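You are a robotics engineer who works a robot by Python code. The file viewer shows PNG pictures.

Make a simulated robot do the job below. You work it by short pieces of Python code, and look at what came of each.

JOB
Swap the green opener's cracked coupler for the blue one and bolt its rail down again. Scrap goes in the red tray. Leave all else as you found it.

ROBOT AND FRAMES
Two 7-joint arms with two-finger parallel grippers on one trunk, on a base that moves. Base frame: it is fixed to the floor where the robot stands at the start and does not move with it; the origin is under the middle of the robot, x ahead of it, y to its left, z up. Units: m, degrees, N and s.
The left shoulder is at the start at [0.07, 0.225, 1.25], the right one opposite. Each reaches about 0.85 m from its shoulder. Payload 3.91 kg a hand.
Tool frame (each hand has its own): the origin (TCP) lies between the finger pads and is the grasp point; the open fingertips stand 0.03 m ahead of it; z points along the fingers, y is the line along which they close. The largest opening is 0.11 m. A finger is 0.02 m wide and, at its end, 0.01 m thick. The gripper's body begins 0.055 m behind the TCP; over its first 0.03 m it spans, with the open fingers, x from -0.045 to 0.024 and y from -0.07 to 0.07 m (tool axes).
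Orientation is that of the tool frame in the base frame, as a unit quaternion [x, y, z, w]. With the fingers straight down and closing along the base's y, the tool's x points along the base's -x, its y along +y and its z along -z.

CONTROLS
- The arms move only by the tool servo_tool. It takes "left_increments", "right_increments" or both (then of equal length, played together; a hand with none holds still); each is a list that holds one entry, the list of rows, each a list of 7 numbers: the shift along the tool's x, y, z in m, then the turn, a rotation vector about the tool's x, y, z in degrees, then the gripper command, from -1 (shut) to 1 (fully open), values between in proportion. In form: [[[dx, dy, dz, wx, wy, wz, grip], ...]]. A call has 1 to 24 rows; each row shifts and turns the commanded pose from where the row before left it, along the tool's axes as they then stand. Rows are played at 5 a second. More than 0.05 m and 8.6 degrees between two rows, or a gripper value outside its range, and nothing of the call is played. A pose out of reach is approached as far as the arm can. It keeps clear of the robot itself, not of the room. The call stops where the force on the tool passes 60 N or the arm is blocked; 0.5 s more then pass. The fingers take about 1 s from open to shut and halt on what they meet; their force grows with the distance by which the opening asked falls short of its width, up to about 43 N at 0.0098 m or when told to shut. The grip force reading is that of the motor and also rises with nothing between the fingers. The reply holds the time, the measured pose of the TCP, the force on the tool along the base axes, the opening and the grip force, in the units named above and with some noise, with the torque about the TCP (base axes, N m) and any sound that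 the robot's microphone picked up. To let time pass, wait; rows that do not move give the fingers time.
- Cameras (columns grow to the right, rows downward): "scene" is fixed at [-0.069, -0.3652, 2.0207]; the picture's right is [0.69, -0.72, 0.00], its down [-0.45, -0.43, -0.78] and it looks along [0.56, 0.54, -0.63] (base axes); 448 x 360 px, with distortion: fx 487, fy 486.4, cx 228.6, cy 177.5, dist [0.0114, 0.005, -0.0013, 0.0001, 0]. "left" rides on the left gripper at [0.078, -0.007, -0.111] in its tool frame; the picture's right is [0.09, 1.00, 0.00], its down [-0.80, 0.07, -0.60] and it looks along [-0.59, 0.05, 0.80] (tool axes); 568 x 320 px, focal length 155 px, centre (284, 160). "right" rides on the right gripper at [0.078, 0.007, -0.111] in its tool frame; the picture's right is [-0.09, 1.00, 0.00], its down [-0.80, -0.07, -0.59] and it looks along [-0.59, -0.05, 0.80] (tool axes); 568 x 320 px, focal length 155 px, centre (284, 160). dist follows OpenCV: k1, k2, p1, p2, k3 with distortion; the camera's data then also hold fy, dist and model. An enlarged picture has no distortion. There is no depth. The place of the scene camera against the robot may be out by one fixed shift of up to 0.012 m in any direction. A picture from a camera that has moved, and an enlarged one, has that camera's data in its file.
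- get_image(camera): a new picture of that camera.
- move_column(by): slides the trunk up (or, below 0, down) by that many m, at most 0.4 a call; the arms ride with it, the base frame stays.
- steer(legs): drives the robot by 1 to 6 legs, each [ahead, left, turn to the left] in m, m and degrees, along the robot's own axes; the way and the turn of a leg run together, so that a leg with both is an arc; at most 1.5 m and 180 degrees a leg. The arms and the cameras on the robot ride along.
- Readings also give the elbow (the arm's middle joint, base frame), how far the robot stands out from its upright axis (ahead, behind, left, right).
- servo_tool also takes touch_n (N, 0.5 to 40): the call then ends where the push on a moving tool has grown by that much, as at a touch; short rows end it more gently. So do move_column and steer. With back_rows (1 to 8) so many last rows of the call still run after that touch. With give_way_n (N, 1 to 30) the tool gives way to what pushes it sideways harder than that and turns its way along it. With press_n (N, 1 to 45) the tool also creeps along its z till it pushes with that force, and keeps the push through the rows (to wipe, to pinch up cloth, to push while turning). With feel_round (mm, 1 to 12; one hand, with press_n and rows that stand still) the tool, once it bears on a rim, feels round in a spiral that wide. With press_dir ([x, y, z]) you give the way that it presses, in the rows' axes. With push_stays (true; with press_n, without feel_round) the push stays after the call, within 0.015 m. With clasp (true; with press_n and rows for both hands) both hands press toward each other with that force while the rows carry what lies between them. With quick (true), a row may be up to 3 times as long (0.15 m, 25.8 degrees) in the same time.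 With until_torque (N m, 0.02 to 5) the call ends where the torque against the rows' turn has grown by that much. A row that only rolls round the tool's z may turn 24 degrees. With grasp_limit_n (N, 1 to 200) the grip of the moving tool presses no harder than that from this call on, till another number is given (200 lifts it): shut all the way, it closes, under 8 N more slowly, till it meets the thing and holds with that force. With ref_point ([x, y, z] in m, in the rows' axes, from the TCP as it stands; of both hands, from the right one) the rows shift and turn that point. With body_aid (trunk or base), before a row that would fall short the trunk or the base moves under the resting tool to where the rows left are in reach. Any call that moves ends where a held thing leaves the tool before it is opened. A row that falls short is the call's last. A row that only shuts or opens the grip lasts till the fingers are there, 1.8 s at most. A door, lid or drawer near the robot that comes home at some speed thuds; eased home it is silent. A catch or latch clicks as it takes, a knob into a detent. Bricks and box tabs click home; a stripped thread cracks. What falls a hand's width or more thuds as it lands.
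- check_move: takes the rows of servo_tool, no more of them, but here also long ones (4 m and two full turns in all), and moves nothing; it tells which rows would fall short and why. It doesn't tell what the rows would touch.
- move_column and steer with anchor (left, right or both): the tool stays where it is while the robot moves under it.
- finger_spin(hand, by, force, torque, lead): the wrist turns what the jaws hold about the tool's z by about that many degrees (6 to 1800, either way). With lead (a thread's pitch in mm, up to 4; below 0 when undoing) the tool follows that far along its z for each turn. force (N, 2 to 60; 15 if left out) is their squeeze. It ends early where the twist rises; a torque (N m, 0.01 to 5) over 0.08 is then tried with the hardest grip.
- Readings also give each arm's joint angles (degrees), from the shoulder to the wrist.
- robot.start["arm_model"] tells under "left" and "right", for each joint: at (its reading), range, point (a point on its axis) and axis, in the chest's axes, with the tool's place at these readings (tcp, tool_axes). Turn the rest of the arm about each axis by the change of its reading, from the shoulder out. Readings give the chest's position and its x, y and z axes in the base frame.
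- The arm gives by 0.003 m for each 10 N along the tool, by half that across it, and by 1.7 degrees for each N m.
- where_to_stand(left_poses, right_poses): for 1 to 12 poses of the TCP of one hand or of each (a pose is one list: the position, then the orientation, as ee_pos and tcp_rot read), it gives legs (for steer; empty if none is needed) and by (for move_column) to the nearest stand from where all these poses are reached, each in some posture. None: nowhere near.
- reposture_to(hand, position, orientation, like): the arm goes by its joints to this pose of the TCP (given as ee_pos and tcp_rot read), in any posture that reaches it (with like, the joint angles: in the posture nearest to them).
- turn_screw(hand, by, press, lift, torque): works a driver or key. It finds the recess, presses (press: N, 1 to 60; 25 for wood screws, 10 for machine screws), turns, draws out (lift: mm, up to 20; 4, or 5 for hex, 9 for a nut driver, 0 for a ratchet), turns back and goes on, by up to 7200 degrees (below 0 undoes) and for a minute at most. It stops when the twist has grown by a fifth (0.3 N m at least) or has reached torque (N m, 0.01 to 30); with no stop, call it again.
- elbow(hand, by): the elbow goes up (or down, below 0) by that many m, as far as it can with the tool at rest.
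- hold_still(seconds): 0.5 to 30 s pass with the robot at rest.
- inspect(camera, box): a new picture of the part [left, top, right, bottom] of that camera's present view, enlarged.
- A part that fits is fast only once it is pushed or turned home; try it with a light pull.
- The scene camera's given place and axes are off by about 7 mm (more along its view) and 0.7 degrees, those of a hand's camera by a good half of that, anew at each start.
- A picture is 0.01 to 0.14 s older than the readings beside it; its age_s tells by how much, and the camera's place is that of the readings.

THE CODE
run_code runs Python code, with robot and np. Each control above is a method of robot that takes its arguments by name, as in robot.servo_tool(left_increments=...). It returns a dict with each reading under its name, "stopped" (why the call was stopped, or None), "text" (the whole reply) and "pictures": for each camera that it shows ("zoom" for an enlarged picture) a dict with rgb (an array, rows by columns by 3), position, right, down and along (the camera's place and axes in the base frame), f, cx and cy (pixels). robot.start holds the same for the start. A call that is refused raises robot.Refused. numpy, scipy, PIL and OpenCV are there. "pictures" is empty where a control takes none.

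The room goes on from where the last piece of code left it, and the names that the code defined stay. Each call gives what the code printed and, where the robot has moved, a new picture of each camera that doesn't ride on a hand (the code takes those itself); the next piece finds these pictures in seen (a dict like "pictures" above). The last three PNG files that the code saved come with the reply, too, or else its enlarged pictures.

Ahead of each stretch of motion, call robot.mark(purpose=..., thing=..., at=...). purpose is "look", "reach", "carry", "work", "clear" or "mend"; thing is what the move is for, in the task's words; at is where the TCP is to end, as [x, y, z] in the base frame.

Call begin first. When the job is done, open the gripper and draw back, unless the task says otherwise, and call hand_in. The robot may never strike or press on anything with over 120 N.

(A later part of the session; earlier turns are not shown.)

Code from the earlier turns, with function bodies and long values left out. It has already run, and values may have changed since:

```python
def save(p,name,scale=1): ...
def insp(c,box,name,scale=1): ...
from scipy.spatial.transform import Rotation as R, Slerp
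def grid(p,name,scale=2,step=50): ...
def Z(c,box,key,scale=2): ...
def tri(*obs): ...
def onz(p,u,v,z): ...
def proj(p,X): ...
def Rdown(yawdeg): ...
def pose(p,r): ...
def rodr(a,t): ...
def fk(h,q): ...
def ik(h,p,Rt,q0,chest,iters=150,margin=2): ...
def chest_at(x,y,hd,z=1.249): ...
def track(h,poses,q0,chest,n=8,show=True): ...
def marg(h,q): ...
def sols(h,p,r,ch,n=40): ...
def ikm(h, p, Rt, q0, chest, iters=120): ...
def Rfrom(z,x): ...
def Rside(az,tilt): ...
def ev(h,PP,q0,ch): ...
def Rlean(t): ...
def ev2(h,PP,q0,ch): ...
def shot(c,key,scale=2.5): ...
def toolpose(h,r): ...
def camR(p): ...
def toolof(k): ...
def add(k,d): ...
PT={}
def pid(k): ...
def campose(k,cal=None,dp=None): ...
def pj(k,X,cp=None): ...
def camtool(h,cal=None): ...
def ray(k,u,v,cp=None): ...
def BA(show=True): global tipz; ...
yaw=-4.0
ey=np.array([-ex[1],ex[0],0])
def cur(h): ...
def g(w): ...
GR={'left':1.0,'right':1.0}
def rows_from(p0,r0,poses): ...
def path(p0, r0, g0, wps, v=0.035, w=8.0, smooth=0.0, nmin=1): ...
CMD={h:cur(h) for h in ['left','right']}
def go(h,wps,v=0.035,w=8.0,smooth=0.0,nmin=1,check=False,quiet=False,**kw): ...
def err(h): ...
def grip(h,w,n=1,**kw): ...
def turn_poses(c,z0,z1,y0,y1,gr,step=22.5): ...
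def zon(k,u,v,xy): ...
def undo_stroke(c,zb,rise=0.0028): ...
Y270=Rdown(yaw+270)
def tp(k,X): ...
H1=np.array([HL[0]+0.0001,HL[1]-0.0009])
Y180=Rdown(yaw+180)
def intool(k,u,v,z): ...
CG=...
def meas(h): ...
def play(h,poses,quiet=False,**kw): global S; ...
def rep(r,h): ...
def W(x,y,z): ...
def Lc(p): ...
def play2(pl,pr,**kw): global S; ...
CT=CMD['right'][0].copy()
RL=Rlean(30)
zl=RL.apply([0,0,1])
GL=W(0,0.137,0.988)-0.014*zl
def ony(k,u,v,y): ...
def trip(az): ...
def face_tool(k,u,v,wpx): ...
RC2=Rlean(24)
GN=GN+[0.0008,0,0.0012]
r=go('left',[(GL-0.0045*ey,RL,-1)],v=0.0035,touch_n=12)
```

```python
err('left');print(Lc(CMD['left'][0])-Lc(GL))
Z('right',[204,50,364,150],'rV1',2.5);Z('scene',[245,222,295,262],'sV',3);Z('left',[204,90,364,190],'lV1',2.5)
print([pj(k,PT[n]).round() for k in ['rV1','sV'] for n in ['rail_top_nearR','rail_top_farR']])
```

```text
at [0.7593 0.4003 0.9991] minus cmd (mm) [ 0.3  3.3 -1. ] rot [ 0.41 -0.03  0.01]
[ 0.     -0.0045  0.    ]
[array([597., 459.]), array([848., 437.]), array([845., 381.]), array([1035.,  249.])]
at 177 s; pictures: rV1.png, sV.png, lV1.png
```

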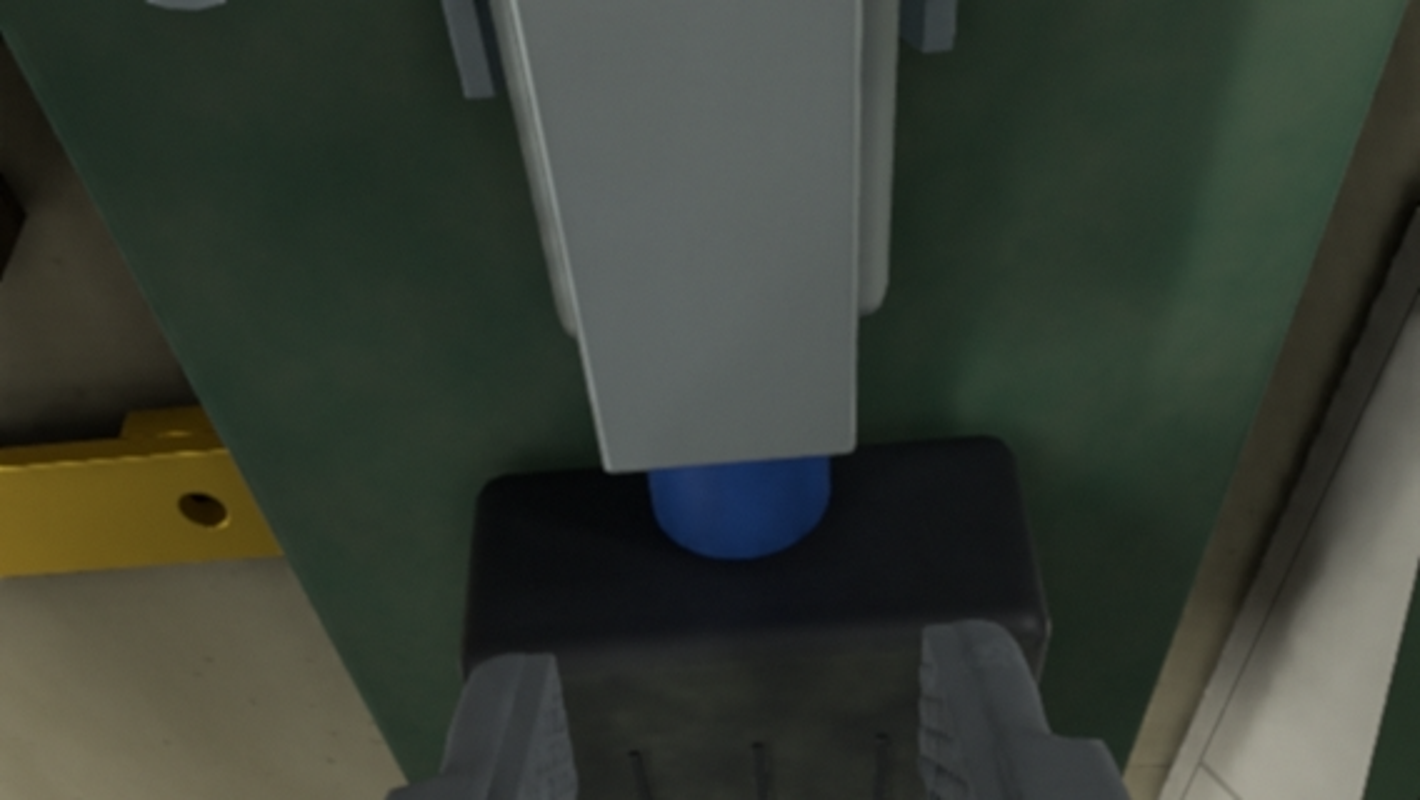

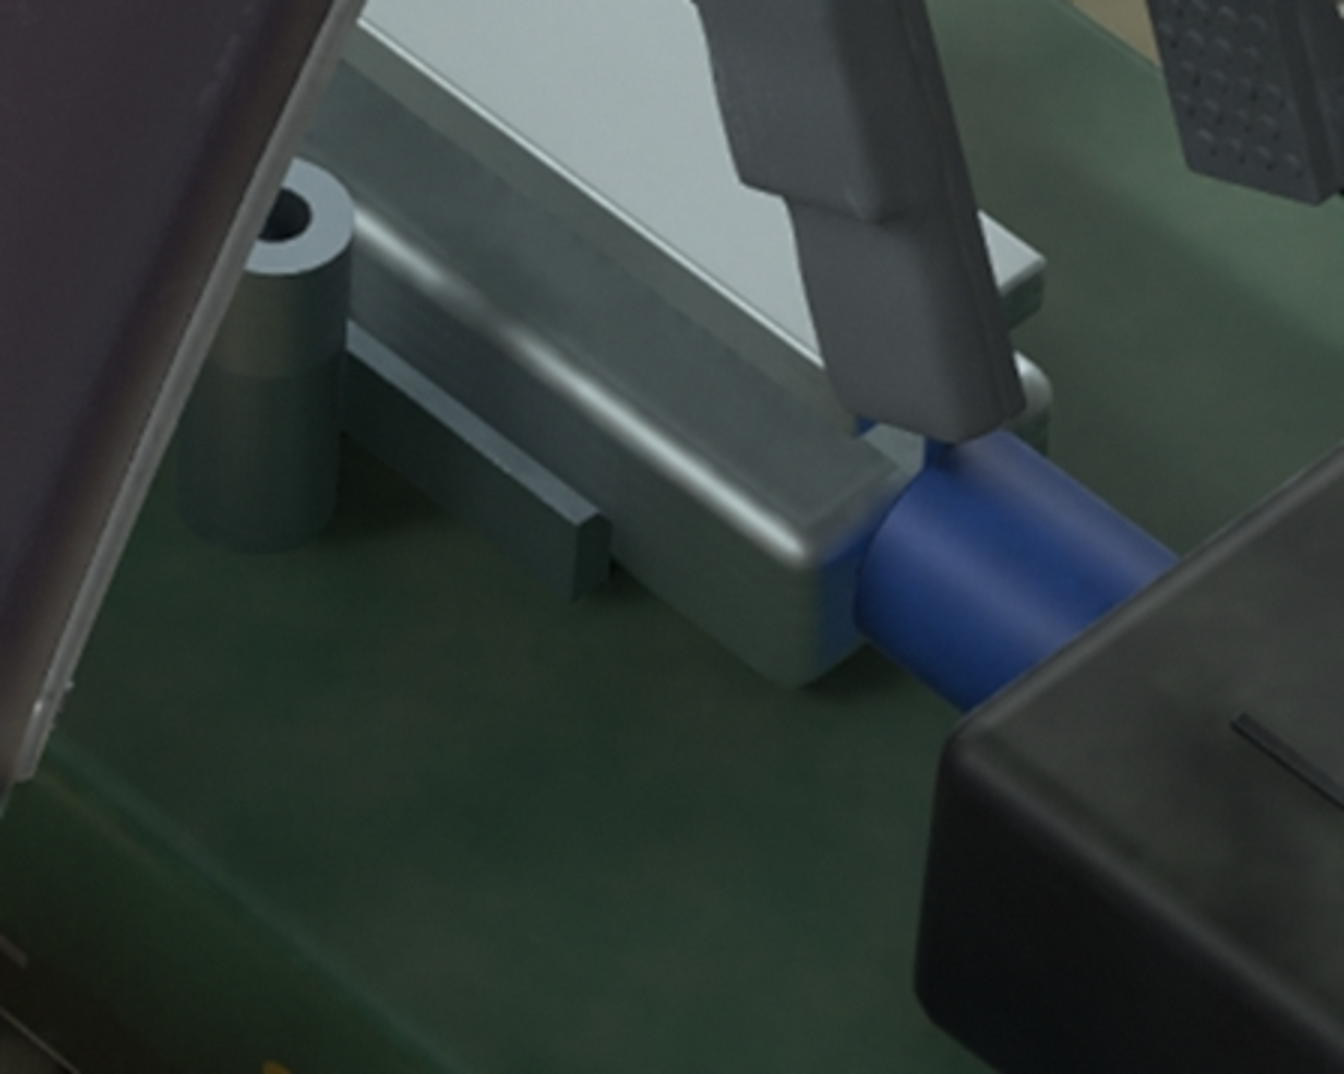

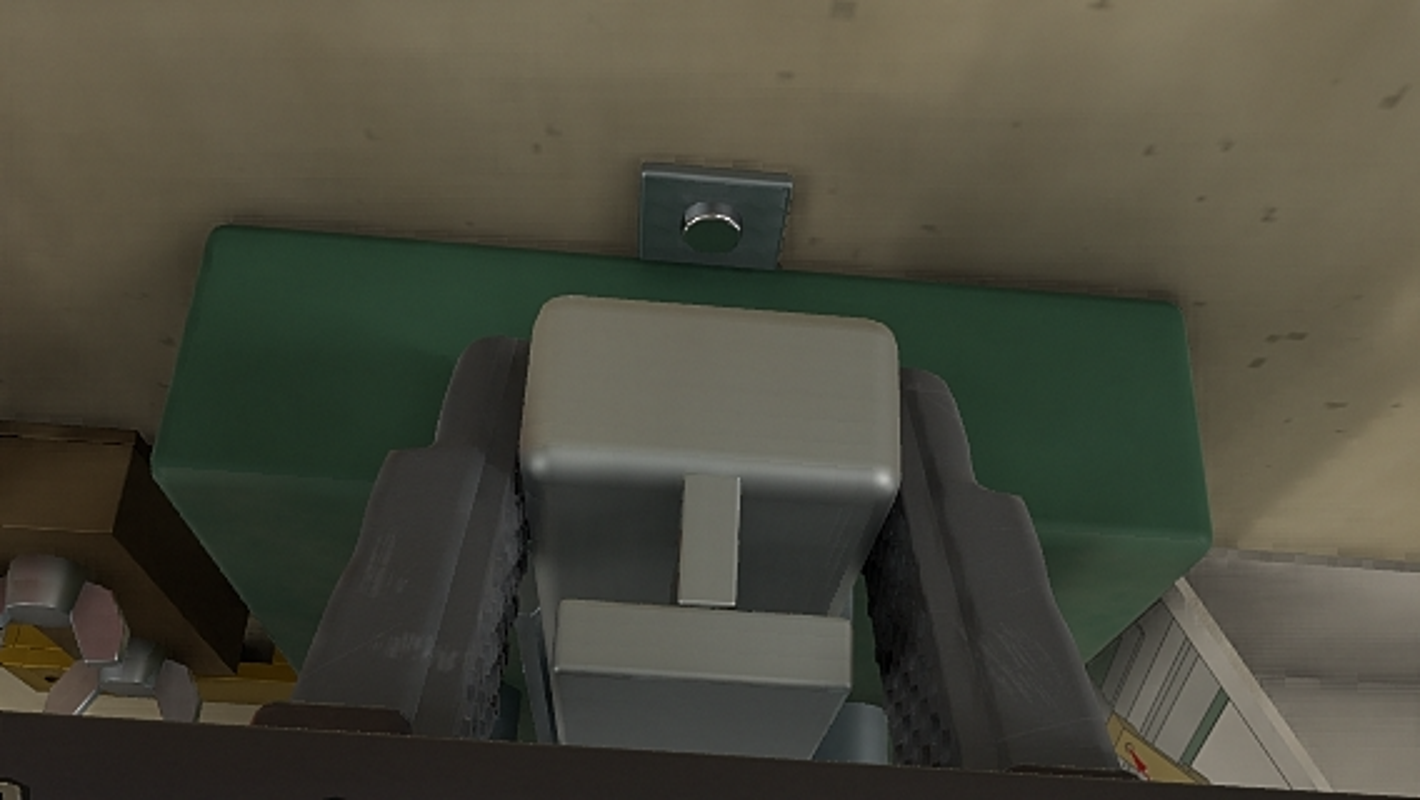

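```python
robot.mark(purpose='clear',thing='rail',at=[0.765,0.495,1.15])
pq=GL-0.0028*ey+[0,0,0.0006]
play('left',[(pq,RL,-1),(pq,RL,g(0.06))])
robot.mark(purpose='reach',thing='yellow rail clamp (right hand); the left hand draws back',at=[float(x) for x in CT])
pl=path(*CMD['left'],GR['left'],[(pq-0.06*zl,RL,g(0.075),2),([0.765,0.495,1.15],RL,1.0)],v=0.025,smooth=0.8)
CT2=CT+[-0.0005,0.0003,0]
pr=path(*CMD['right'],GR['right'],[([0.60,0.147,1.07],Rdown(yaw+205),g(0.046)),(CT2+[0,0,0.055],Y180,g(0.046)),(CT2+[0,0,0.022],Y180,g(0.046),1.8)],smooth=0.8)
play2(pl,pr)
```

```text
t 178.1 left pos [0.7577, 0.3973, 0.9985] cmd [0.7591 0.3987 1.0007] F [0.2, 0.4, -0.9] M [0.01, -0.02, -0.01] open 0.0599 gf 0.1 q [-54.6, 140.5, 34.8, 102.5, -24.3, 33.7, 69.8]
t 181.5 left pos [0.7633, 0.4936, 1.1492] cmd [0.765 0.495 1.15 ] F [-0.6, 0.0, 0.3] M [-0.01, 0.0, -0.01] open 0.1076 gf 0.0 q [-29.3, 134.4, 25.9, 99.1, -38.6, 55.7, 60.5]
t 181.5 right pos [0.5427, 0.1348, 0.9801] cmd [0.5445 0.1353 0.9773] F [0.9, -0.1, 0.1] M [0.02, 0.01, 0.01] open 0.0464 gf 0.1 q [119.7, 37.9, -121.7, 137.8, -64.9, 7.0, 5.0]
at 181 s; pictures: scene
```

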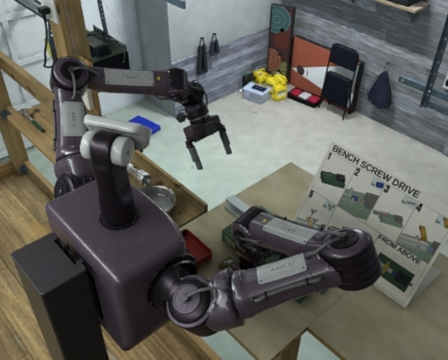

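```python
err('right')
Z('right',[164,10,404,190],'rW1',2.5);Z('left',[224,115,344,185],'lW1',2.5);Z('scene',[205,190,325,300],'sW',3)
```

```text
at [0.5442 0.135  0.9812] minus cmd (mm) [-0.3 -0.3  4. ] rot [-0.01  0.48 -0.14]
at 181 s; pictures: rW1.png, lW1.png, sW.png
```

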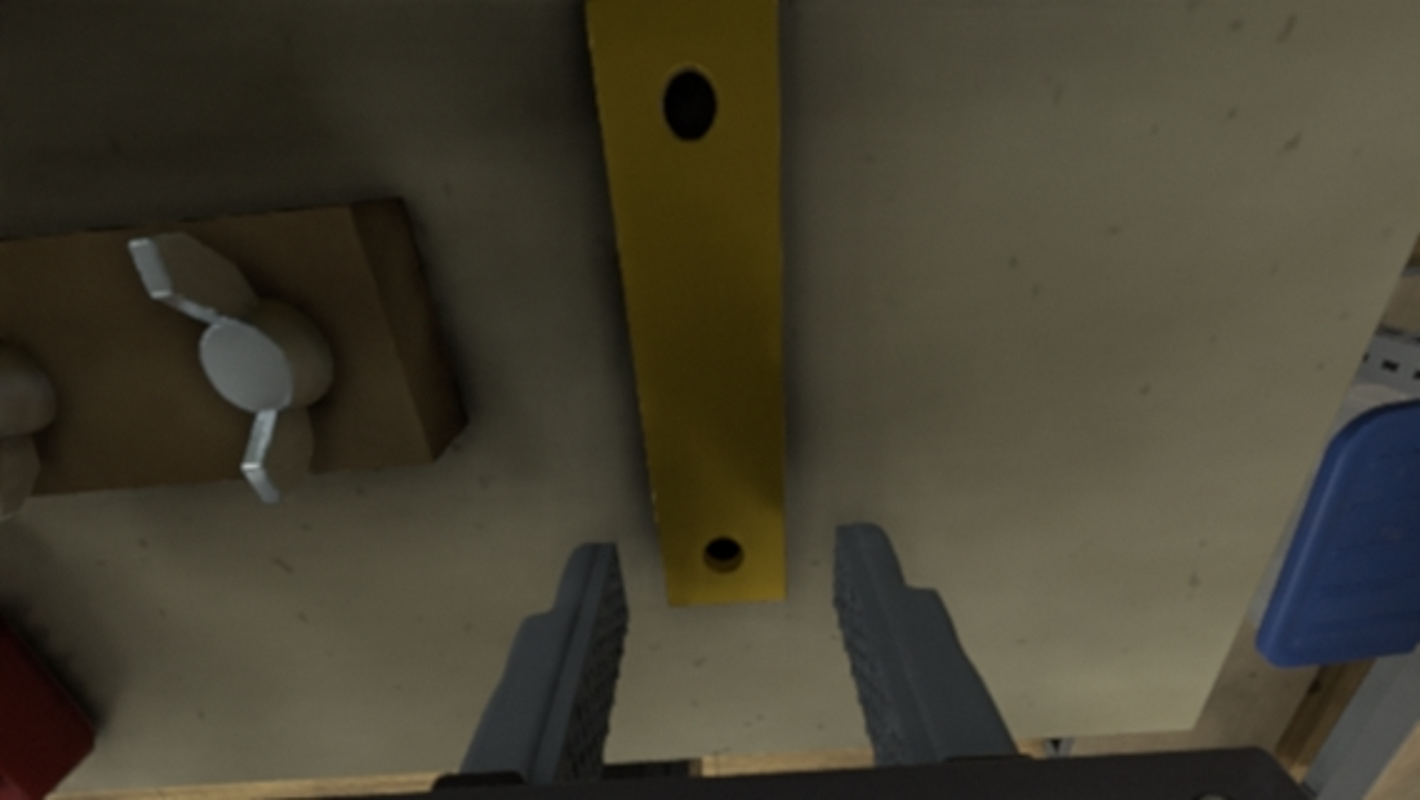

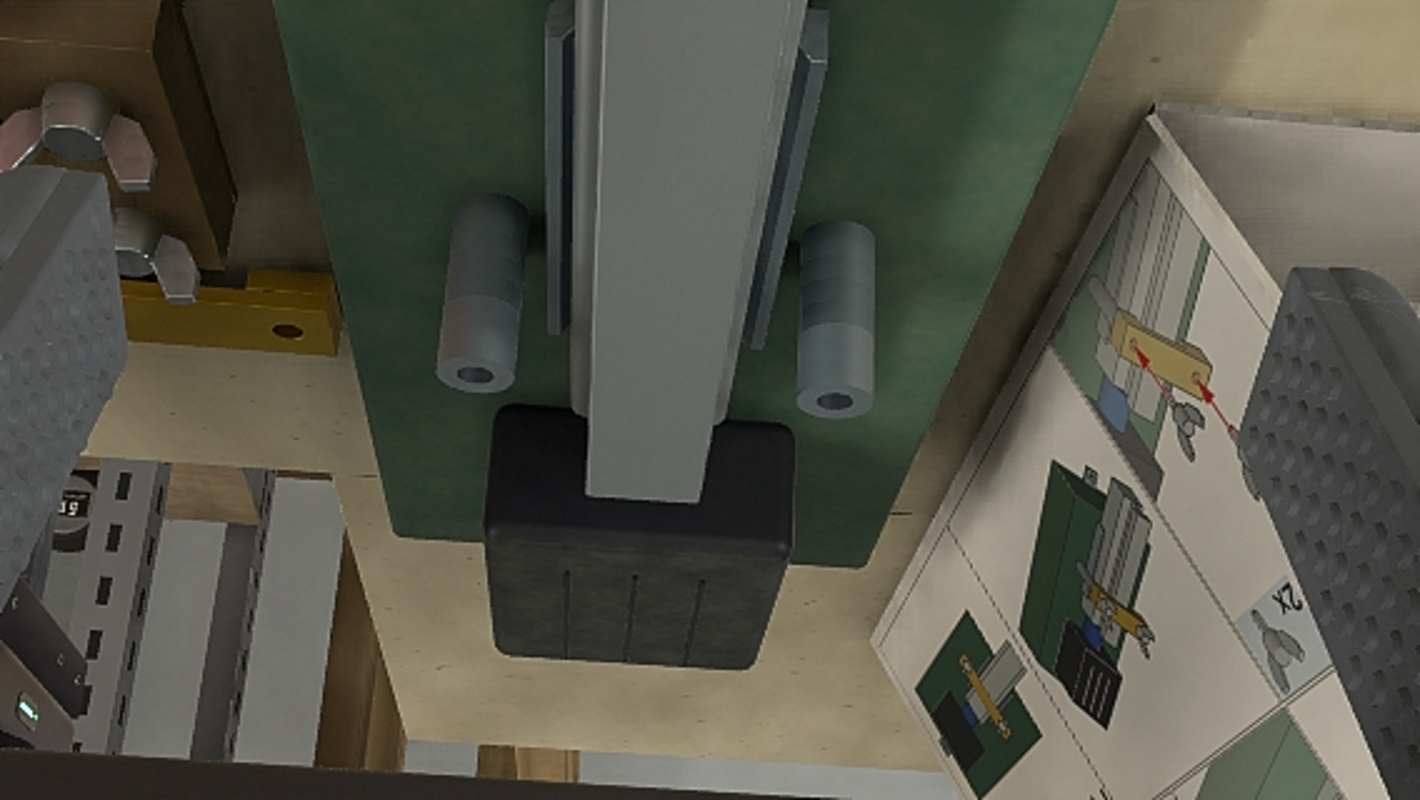

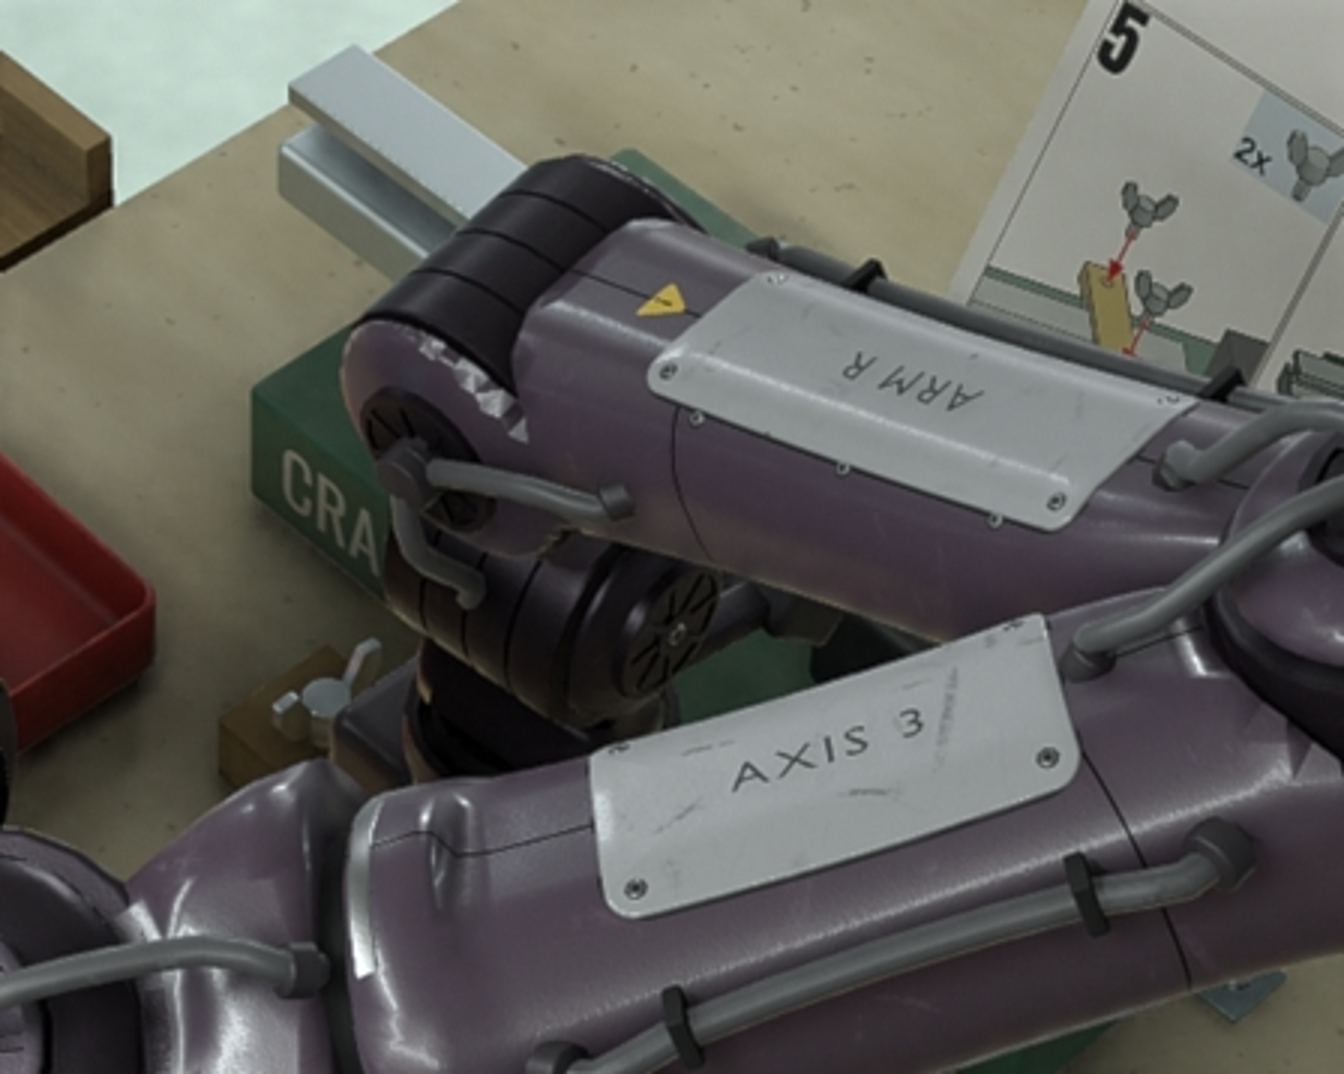

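```python
CMD['right']=(CMD['right'][0]+[-0.0004,-0.0003,0.003],R.from_rotvec(np.radians([0,0.4,-0.1]))*CMD['right'][1])
CT3=np.array([0.5443,0.1355,0.9565])
go('right',[(CT3,Y180,g(0.041))],v=0.012)
r=grip('right',0,1)
if abs(r['right_opening']-0.0296)<0.002:
    robot.mark(purpose='carry',thing='yellow rail clamp onto its posts',at=[float(x) for x in CG])
    go('right',[([CT3[0],CT3[1],1.025],Y180,-1),([0.56,0.147,1.065],Y180,-1),(CG+[0,0,0.03],Y180,-1),(CG+[0,0,0.012],Y180,-1,1.5)],v=0.03,smooth=0.7)
```

```text
t 182.9 right pos [0.5428, 0.1368, 0.9565] cmd [0.5443 0.1355 0.9565] F [-0.4, 0.4, 0.0] M [0.02, -0.02, -0.01] open 0.0414 gf 0.0 q [115.8, 36.2, -123.7, 136.4, -63.3, 1.7, 4.6]
t 183.9 right pos [0.5425, 0.1373, 0.956] cmd [0.5443 0.1355 0.9565] F [0.1, 0.3, 0.4] M [-0.03, -0.03, 0.0] open 0.0296 gf 43.3 q [115.7, 36.0, -123.6, 136.3, -63.3, 1.7, 4.8]
    > right_mean force: [-0.46, -0.14, 0.11]
t 187.7 right pos [0.7106, 0.2608, 1.0533] cmd [0.7097 0.2606 1.0555] F [0.7, -0.2, -1.3] M [0.03, 0.06, -0.02] open 0.0296 gf 43.1 q [120.9, 8.0, -115.5, 93.2, -67.6, 29.2, -5.8]
at 188 s; pictures: scene
```

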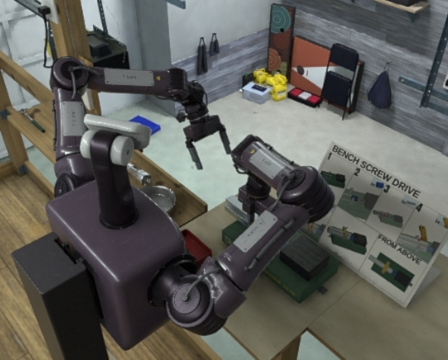

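```python
err('right')
Z('right',[164,10,404,190],'rX1',2.5);Z('right',[245,10,315,55],'rX2',2.5);Z('left',[244,130,314,170],'lX1',2.5)
```

```text
at [0.71   0.2621 1.0546] minus cmd (mm) [ 0.3  1.4 -0.9] rot [-0.17  0.04 -0.11]
at 188 s; pictures: rX1.png, rX2.png, lX1.png
```

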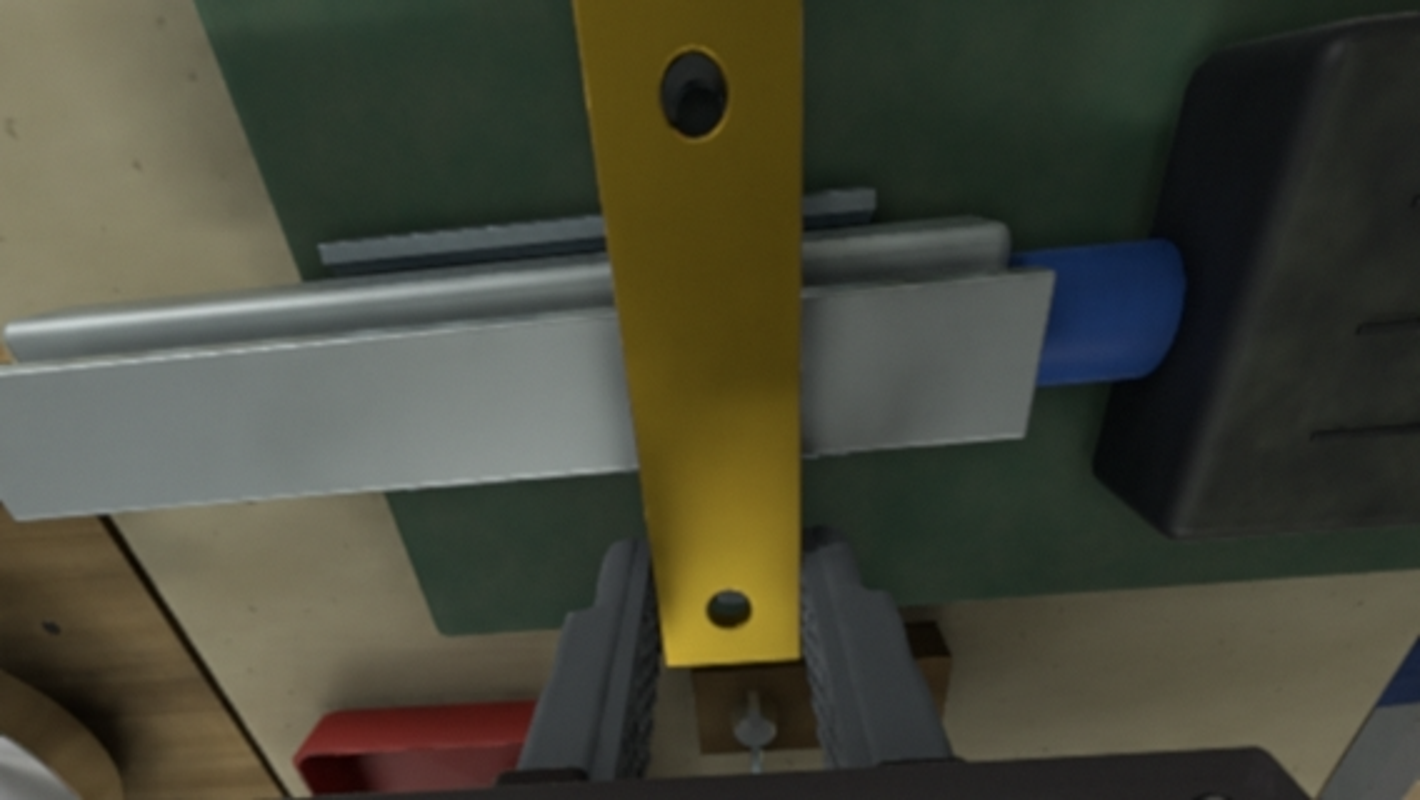

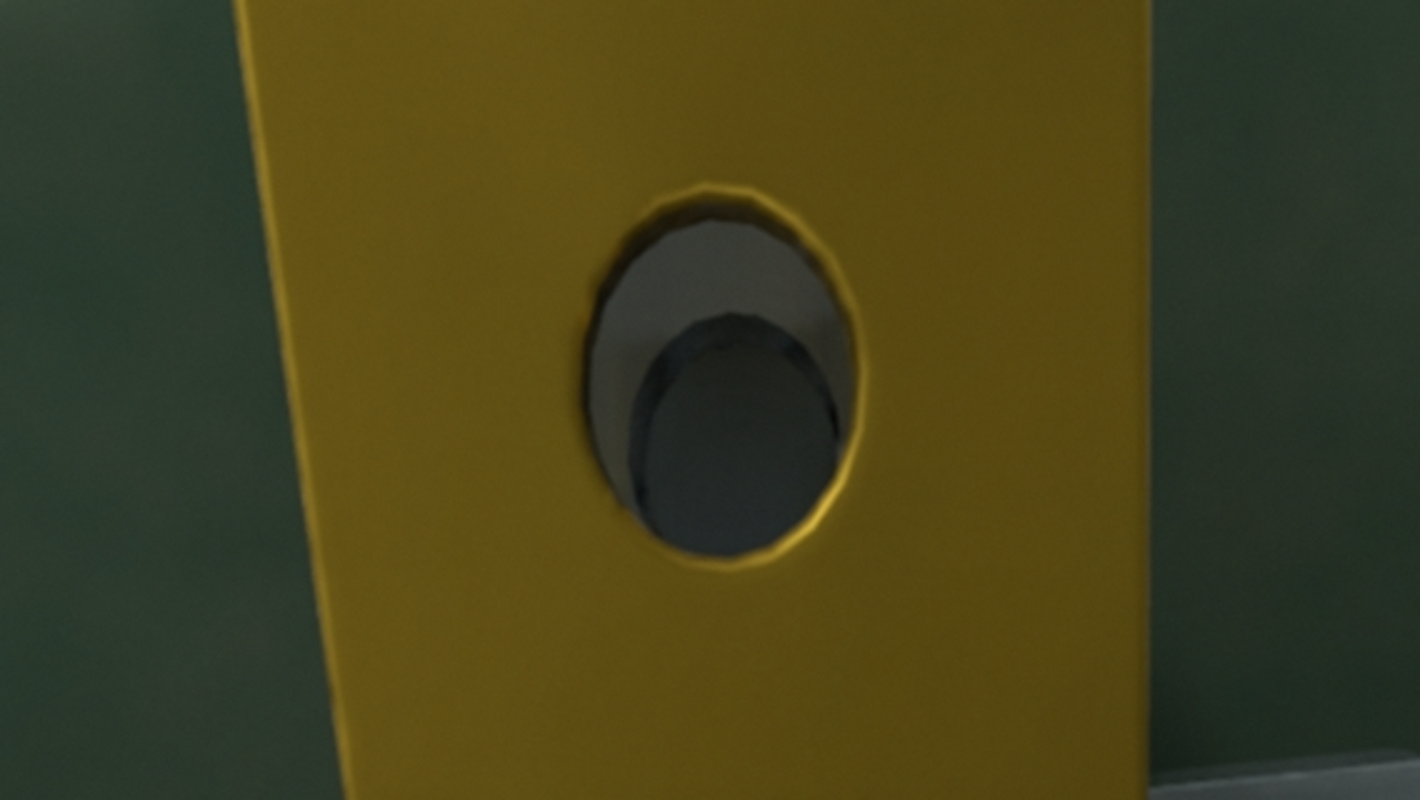

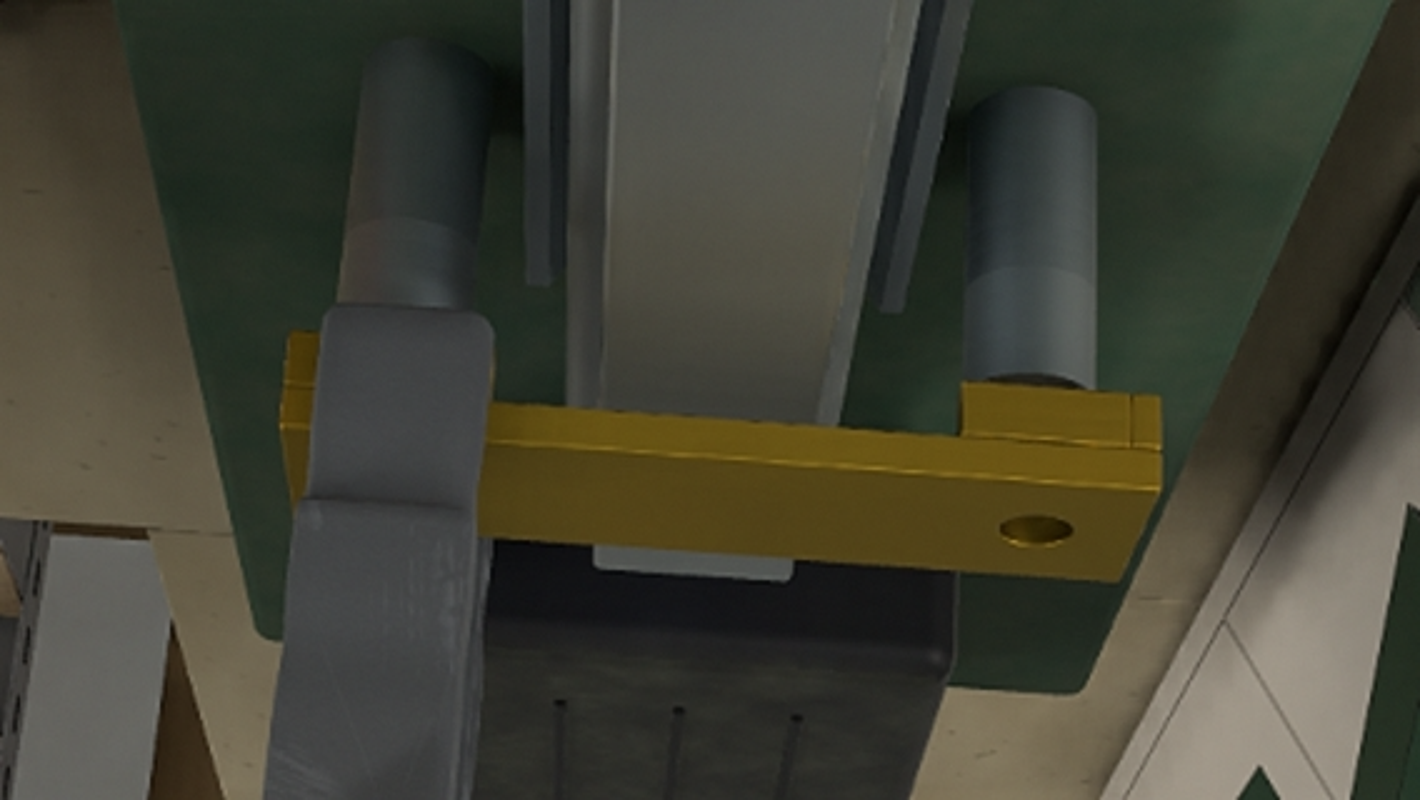

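```python
a=(intool('rX2',724,186,0.0165)+intool('rX2',724,566,0.0165))/2;b=intool('rX2',736,459,1.054-1.0197);d=Y180.apply(b-a);print(a,b,d)
CG2=CG+[d[0],d[1],0]
r=go('right',[(CG2+[0,0,0.0105],Y180,-1,1),(CG2+[0,0,-0.002],Y180,-1)],v=0.0025,touch_n=5)
```

```text
[0.08178466 0.00113716 0.0165    ] [0.08030118 0.00102203 0.0343    ] [-0.00147183  0.00021833 -0.0178    ]
t 189.8 right pos [0.7079, 0.2616, 1.043] cmd [0.7082 0.2609 1.0429] F [0.7, -0.9, -0.6] M [-0.03, 0.0, 0.01] open 0.0296 gf 43.3 q [119.7, 7.9, -115.8, 93.5, -67.0, 27.8, -5.2]
    > stopped in row 7 (right hand): the force on the tool changed by as much as was asked; the commanded pose now lies on the row's line, as far along as the tool got
at 190 s; pictures: scene
```

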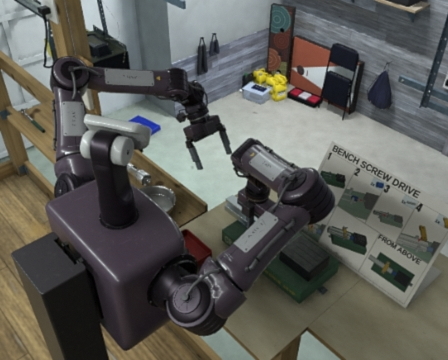

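```python
err('right')
Z('right',[164,10,404,190],'rX1',2.5);Z('right',[245,10,315,55],'rX2',2.5);Z('left',[244,130,314,170],'lX1',2.5)
```

```text
at [0.7093 0.2613 1.0429] minus cmd (mm) [ 1.   0.5 -0.1] rot [-0.18  0.   -0.02]
at 190 s; pictures: rX1.png, rX2.png, lX1.png
```

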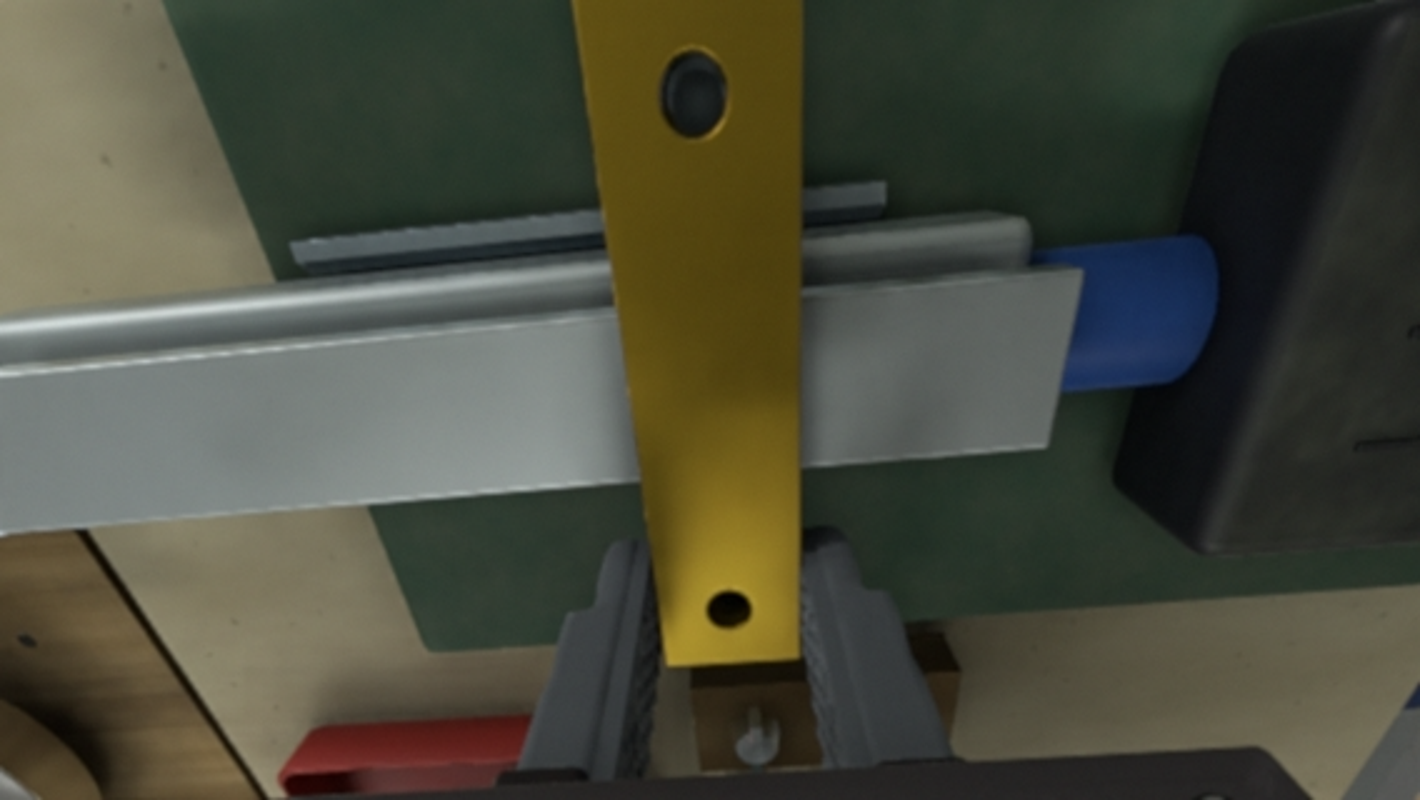

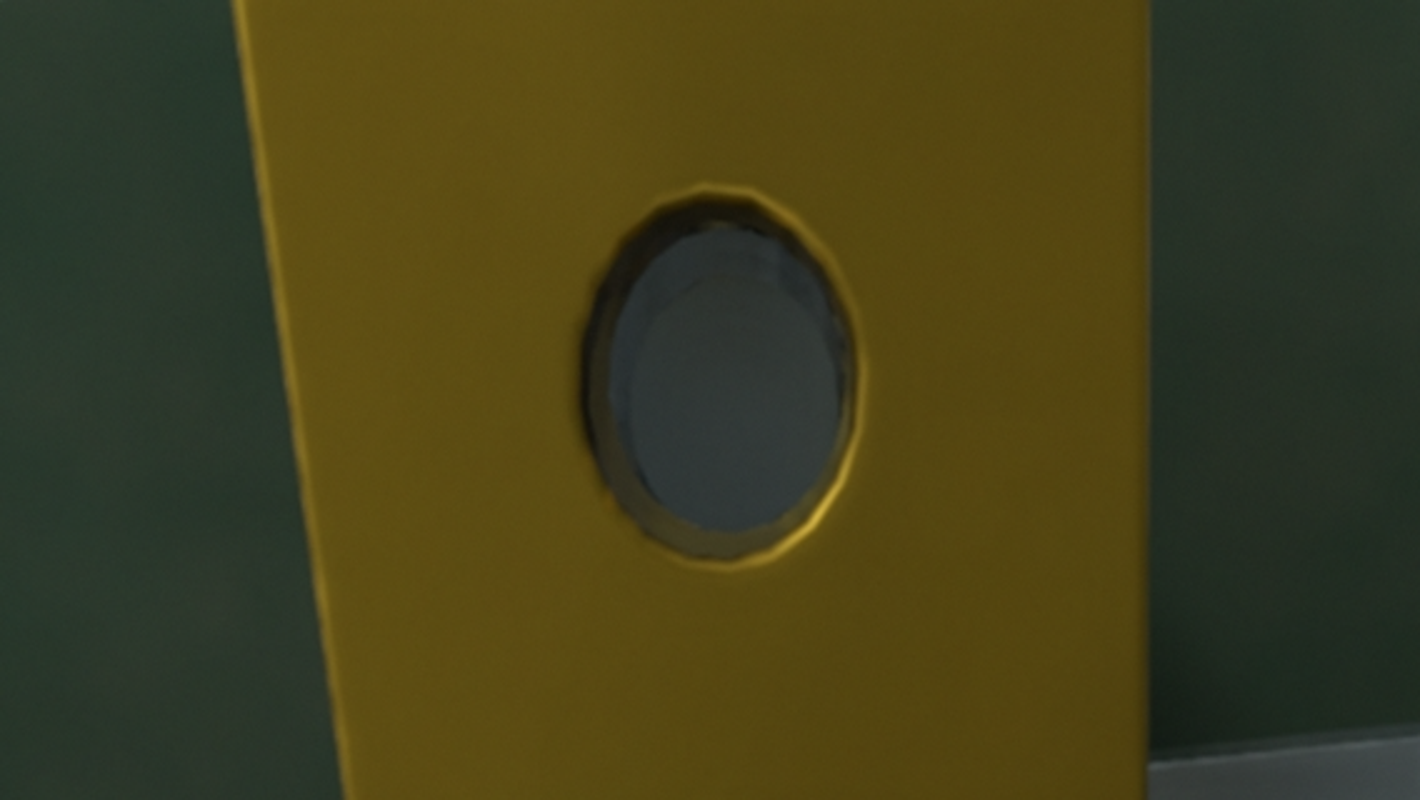

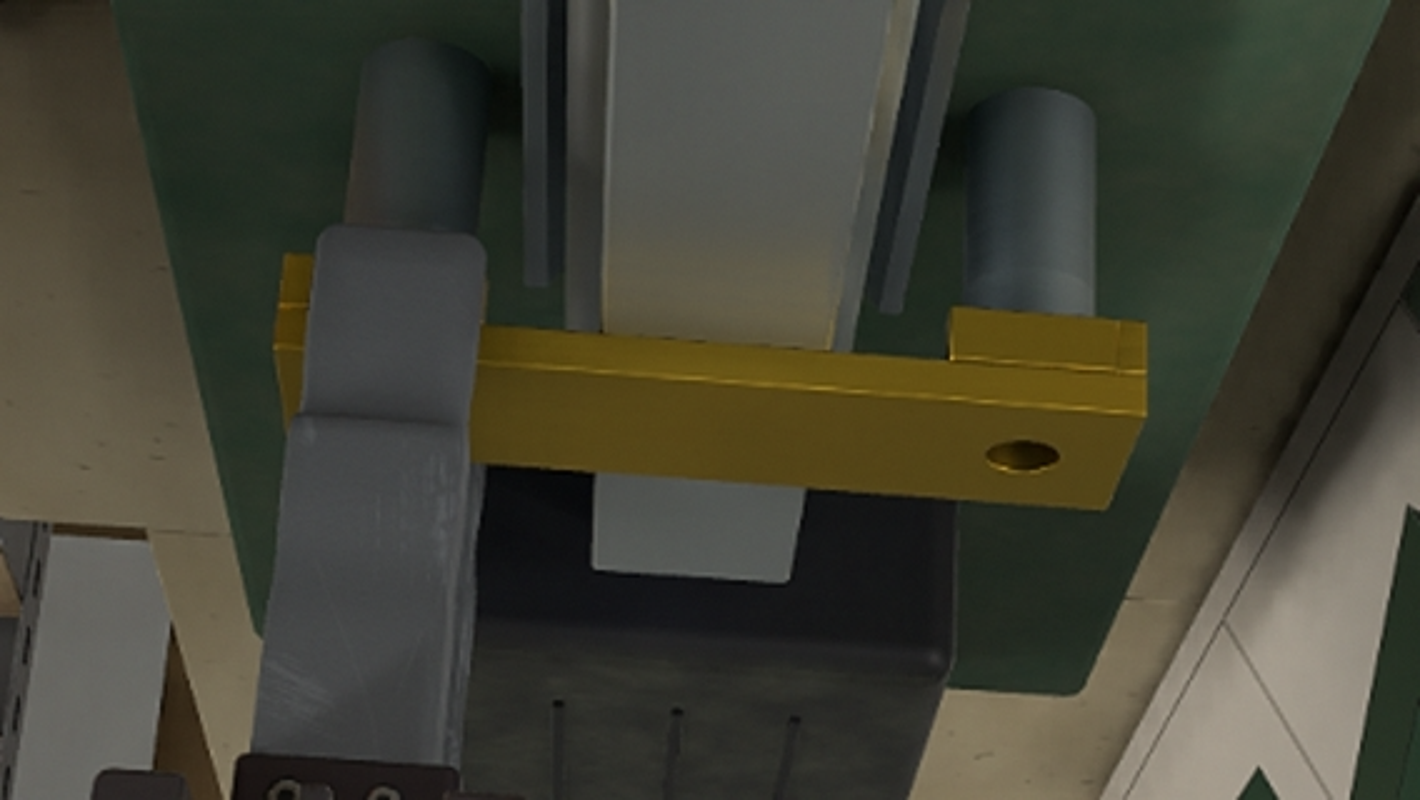

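```python
pc=CMD['right'][0].copy()
robot.mark(purpose='clear',thing='yellow rail clamp',at=[float(x) for x in pc+[0,0,0.03]])
grip('right',0.044)
robot.mark(purpose='reach',thing='near wing screw in the block',at=[float(H1[0]),float(H1[1]),0.983])
go('right',[(pc+[0,0,0.03],Y180,g(0.046),1.8),([0.64,0.263,1.065],Rdown(yaw+230),g(0.053)),([H1[0],H1[1],1.03],Rdown(yaw+266),g(0.053)),([H1[0],H1[1],1.008],Y270,g(0.053),1.5)],smooth=0.7)
```

```text
t 190.6 right pos [0.7087, 0.2619, 1.0413] cmd [0.7082 0.2609 1.0429] F [0.5, -0.5, -0.8] M [0.01, -0.01, -0.01] open 0.0433 gf 0.0 q [119.6, 7.9, -115.9, 93.5, -67.0, 27.7, -5.3]
    > right_mean force: [0.19, -0.1, 0.0]
t 194.3 right pos [0.6058, 0.2677, 1.0068] cmd [0.6053 0.2648 1.008 ] F [-0.1, 0.0, -0.2] M [0.01, 0.01, -0.01] open 0.0536 gf 0.0 q [127.1, 7.4, -120.8, 116.6, -51.9, 22.3, -73.2]
at 194 s; pictures: scene
```

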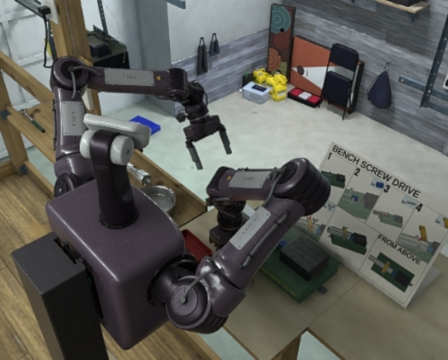

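```python
p,_=err('right')
Z('right',[224,85,354,165],'rY1',2.5);Z('left',[244,130,314,170],'lY1',2.5)
print(tp('rY1',[0,0,p[2]-0.9634]))
```

```text
at [0.6053 0.2673 1.0057] minus cmd (mm) [ 0.   2.4 -2.3] rot [-0.17 -0.04 -0.13]
[698.6 469.5]
at 194 s; pictures: rY1.png, lY1.png
```

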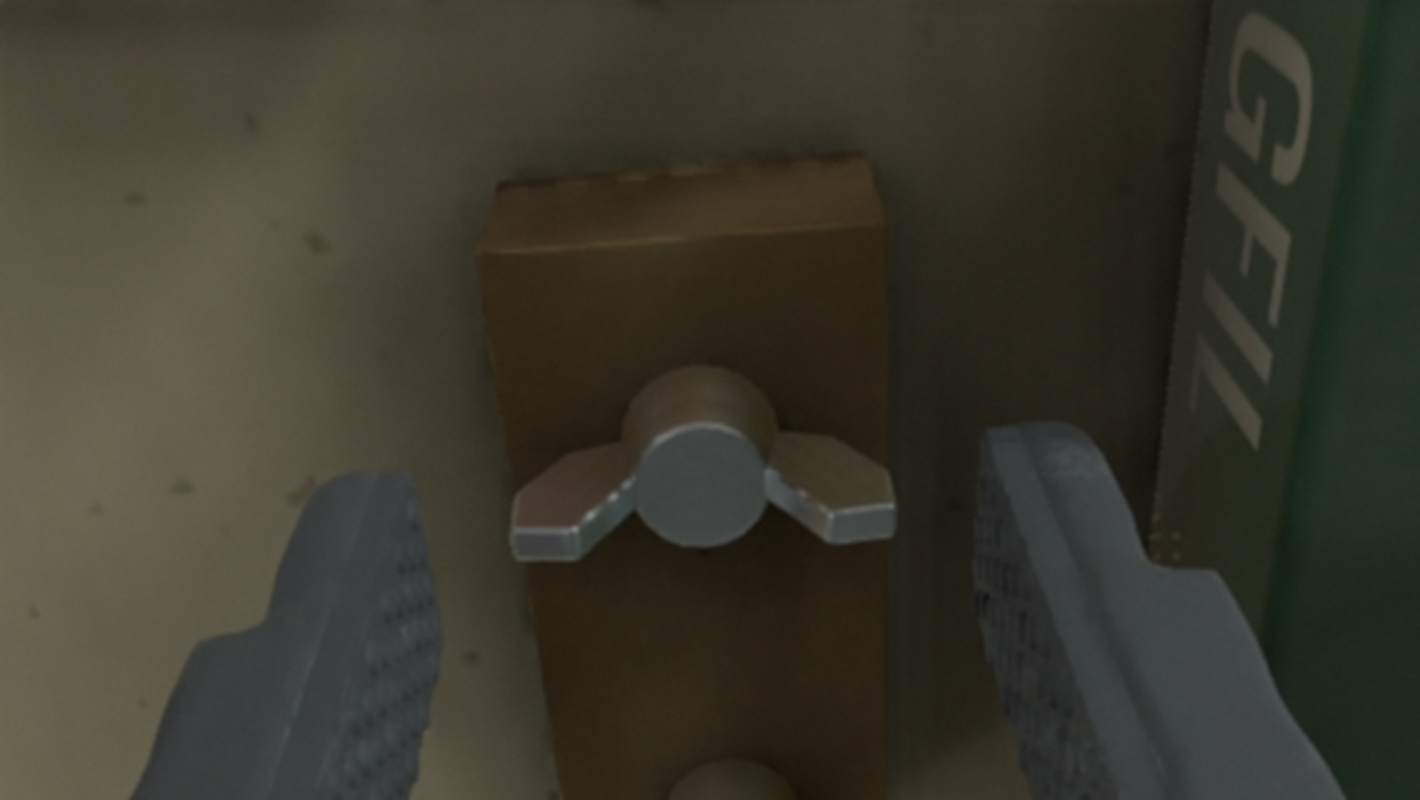

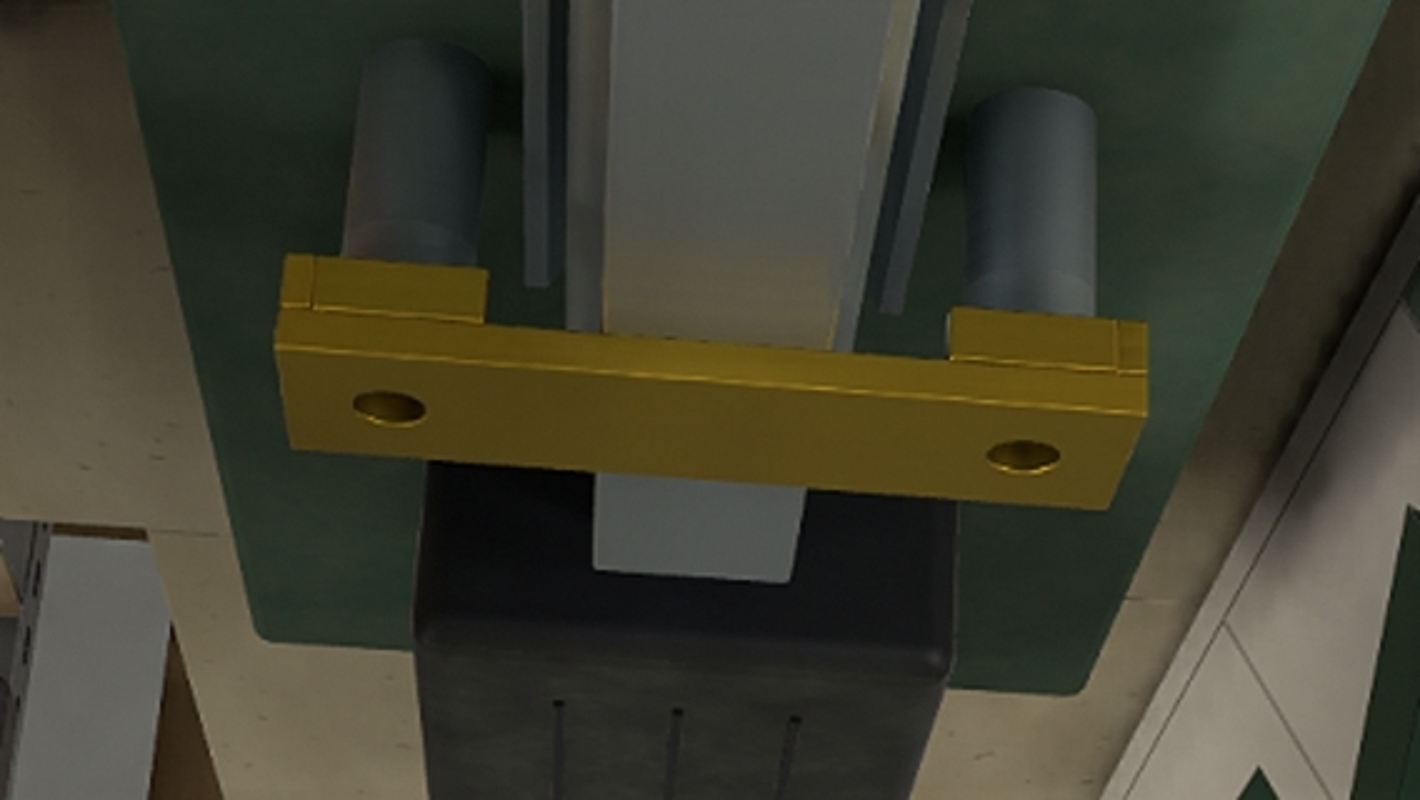

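```python
off=Y270.apply(intool('rY1',702,486,1.0063-0.9634));print(off)
CMD['right']=(CMD['right'][0]+[0.0003,0.0019,-0.0015],CMD['right'][1])
q=CMD['right'][0]+off;q[2]=0.9825
go('right',[(q,Y270,g(0.049))],v=0.012)
r=grip('right',0,1)
Z('right',[224,85,354,165],'rZ0',2.5)
if abs(r['right_opening']-0.0386)<0.002:
    robot.mark(purpose='carry',thing='near wing screw into the clamp',at=[0.7075,0.2609,1.064])
    go('right',[(q+[0,0,0.022],Y270,-1,2.5),([q[0],q[1],1.055],Y270,-1),([0.66,0.263,1.095],Y270,-1),([0.7075,0.2609,1.092],Y270,-1),([0.7075,0.2609,1.08],Y270,-1,1.5)],v=0.028,smooth=0.7)
```

```text
[ 0.00005148 -0.00228191 -0.0429    ]
t 195.4 right pos [0.6057, 0.2638, 0.9829] cmd [0.6056 0.2645 0.9825] F [0.8, -0.1, 0.1] M [0.03, -0.02, -0.04] open 0.0506 gf 0.1 q [124.1, 6.6, -123.0, 115.9, -50.8, 19.1, -73.8]
t 196.6 right pos [0.6048, 0.2636, 0.9833] cmd [0.6056 0.2645 0.9825] F [-0.2, 0.3, 1.8] M [0.04, 0.0, 0.01] open 0.0385 gf 43.3 q [124.2, 6.8, -122.9, 116.3, -50.7, 18.7, -73.6]
    > right_mean force: [0.16, -0.03, 1.17]
t 199.1 right pos [0.7072, 0.2609, 1.081] cmd [0.7075 0.2609 1.08  ] F [-0.8, 0.5, -0.1] M [-0.01, 0.01, -0.01] open 0.0385 gf 42.6 q [132.3, 5.1, -124.5, 96.2, -55.8, 38.6, -89.9]
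at 199 s; pictures: scene, rZ0.png
```

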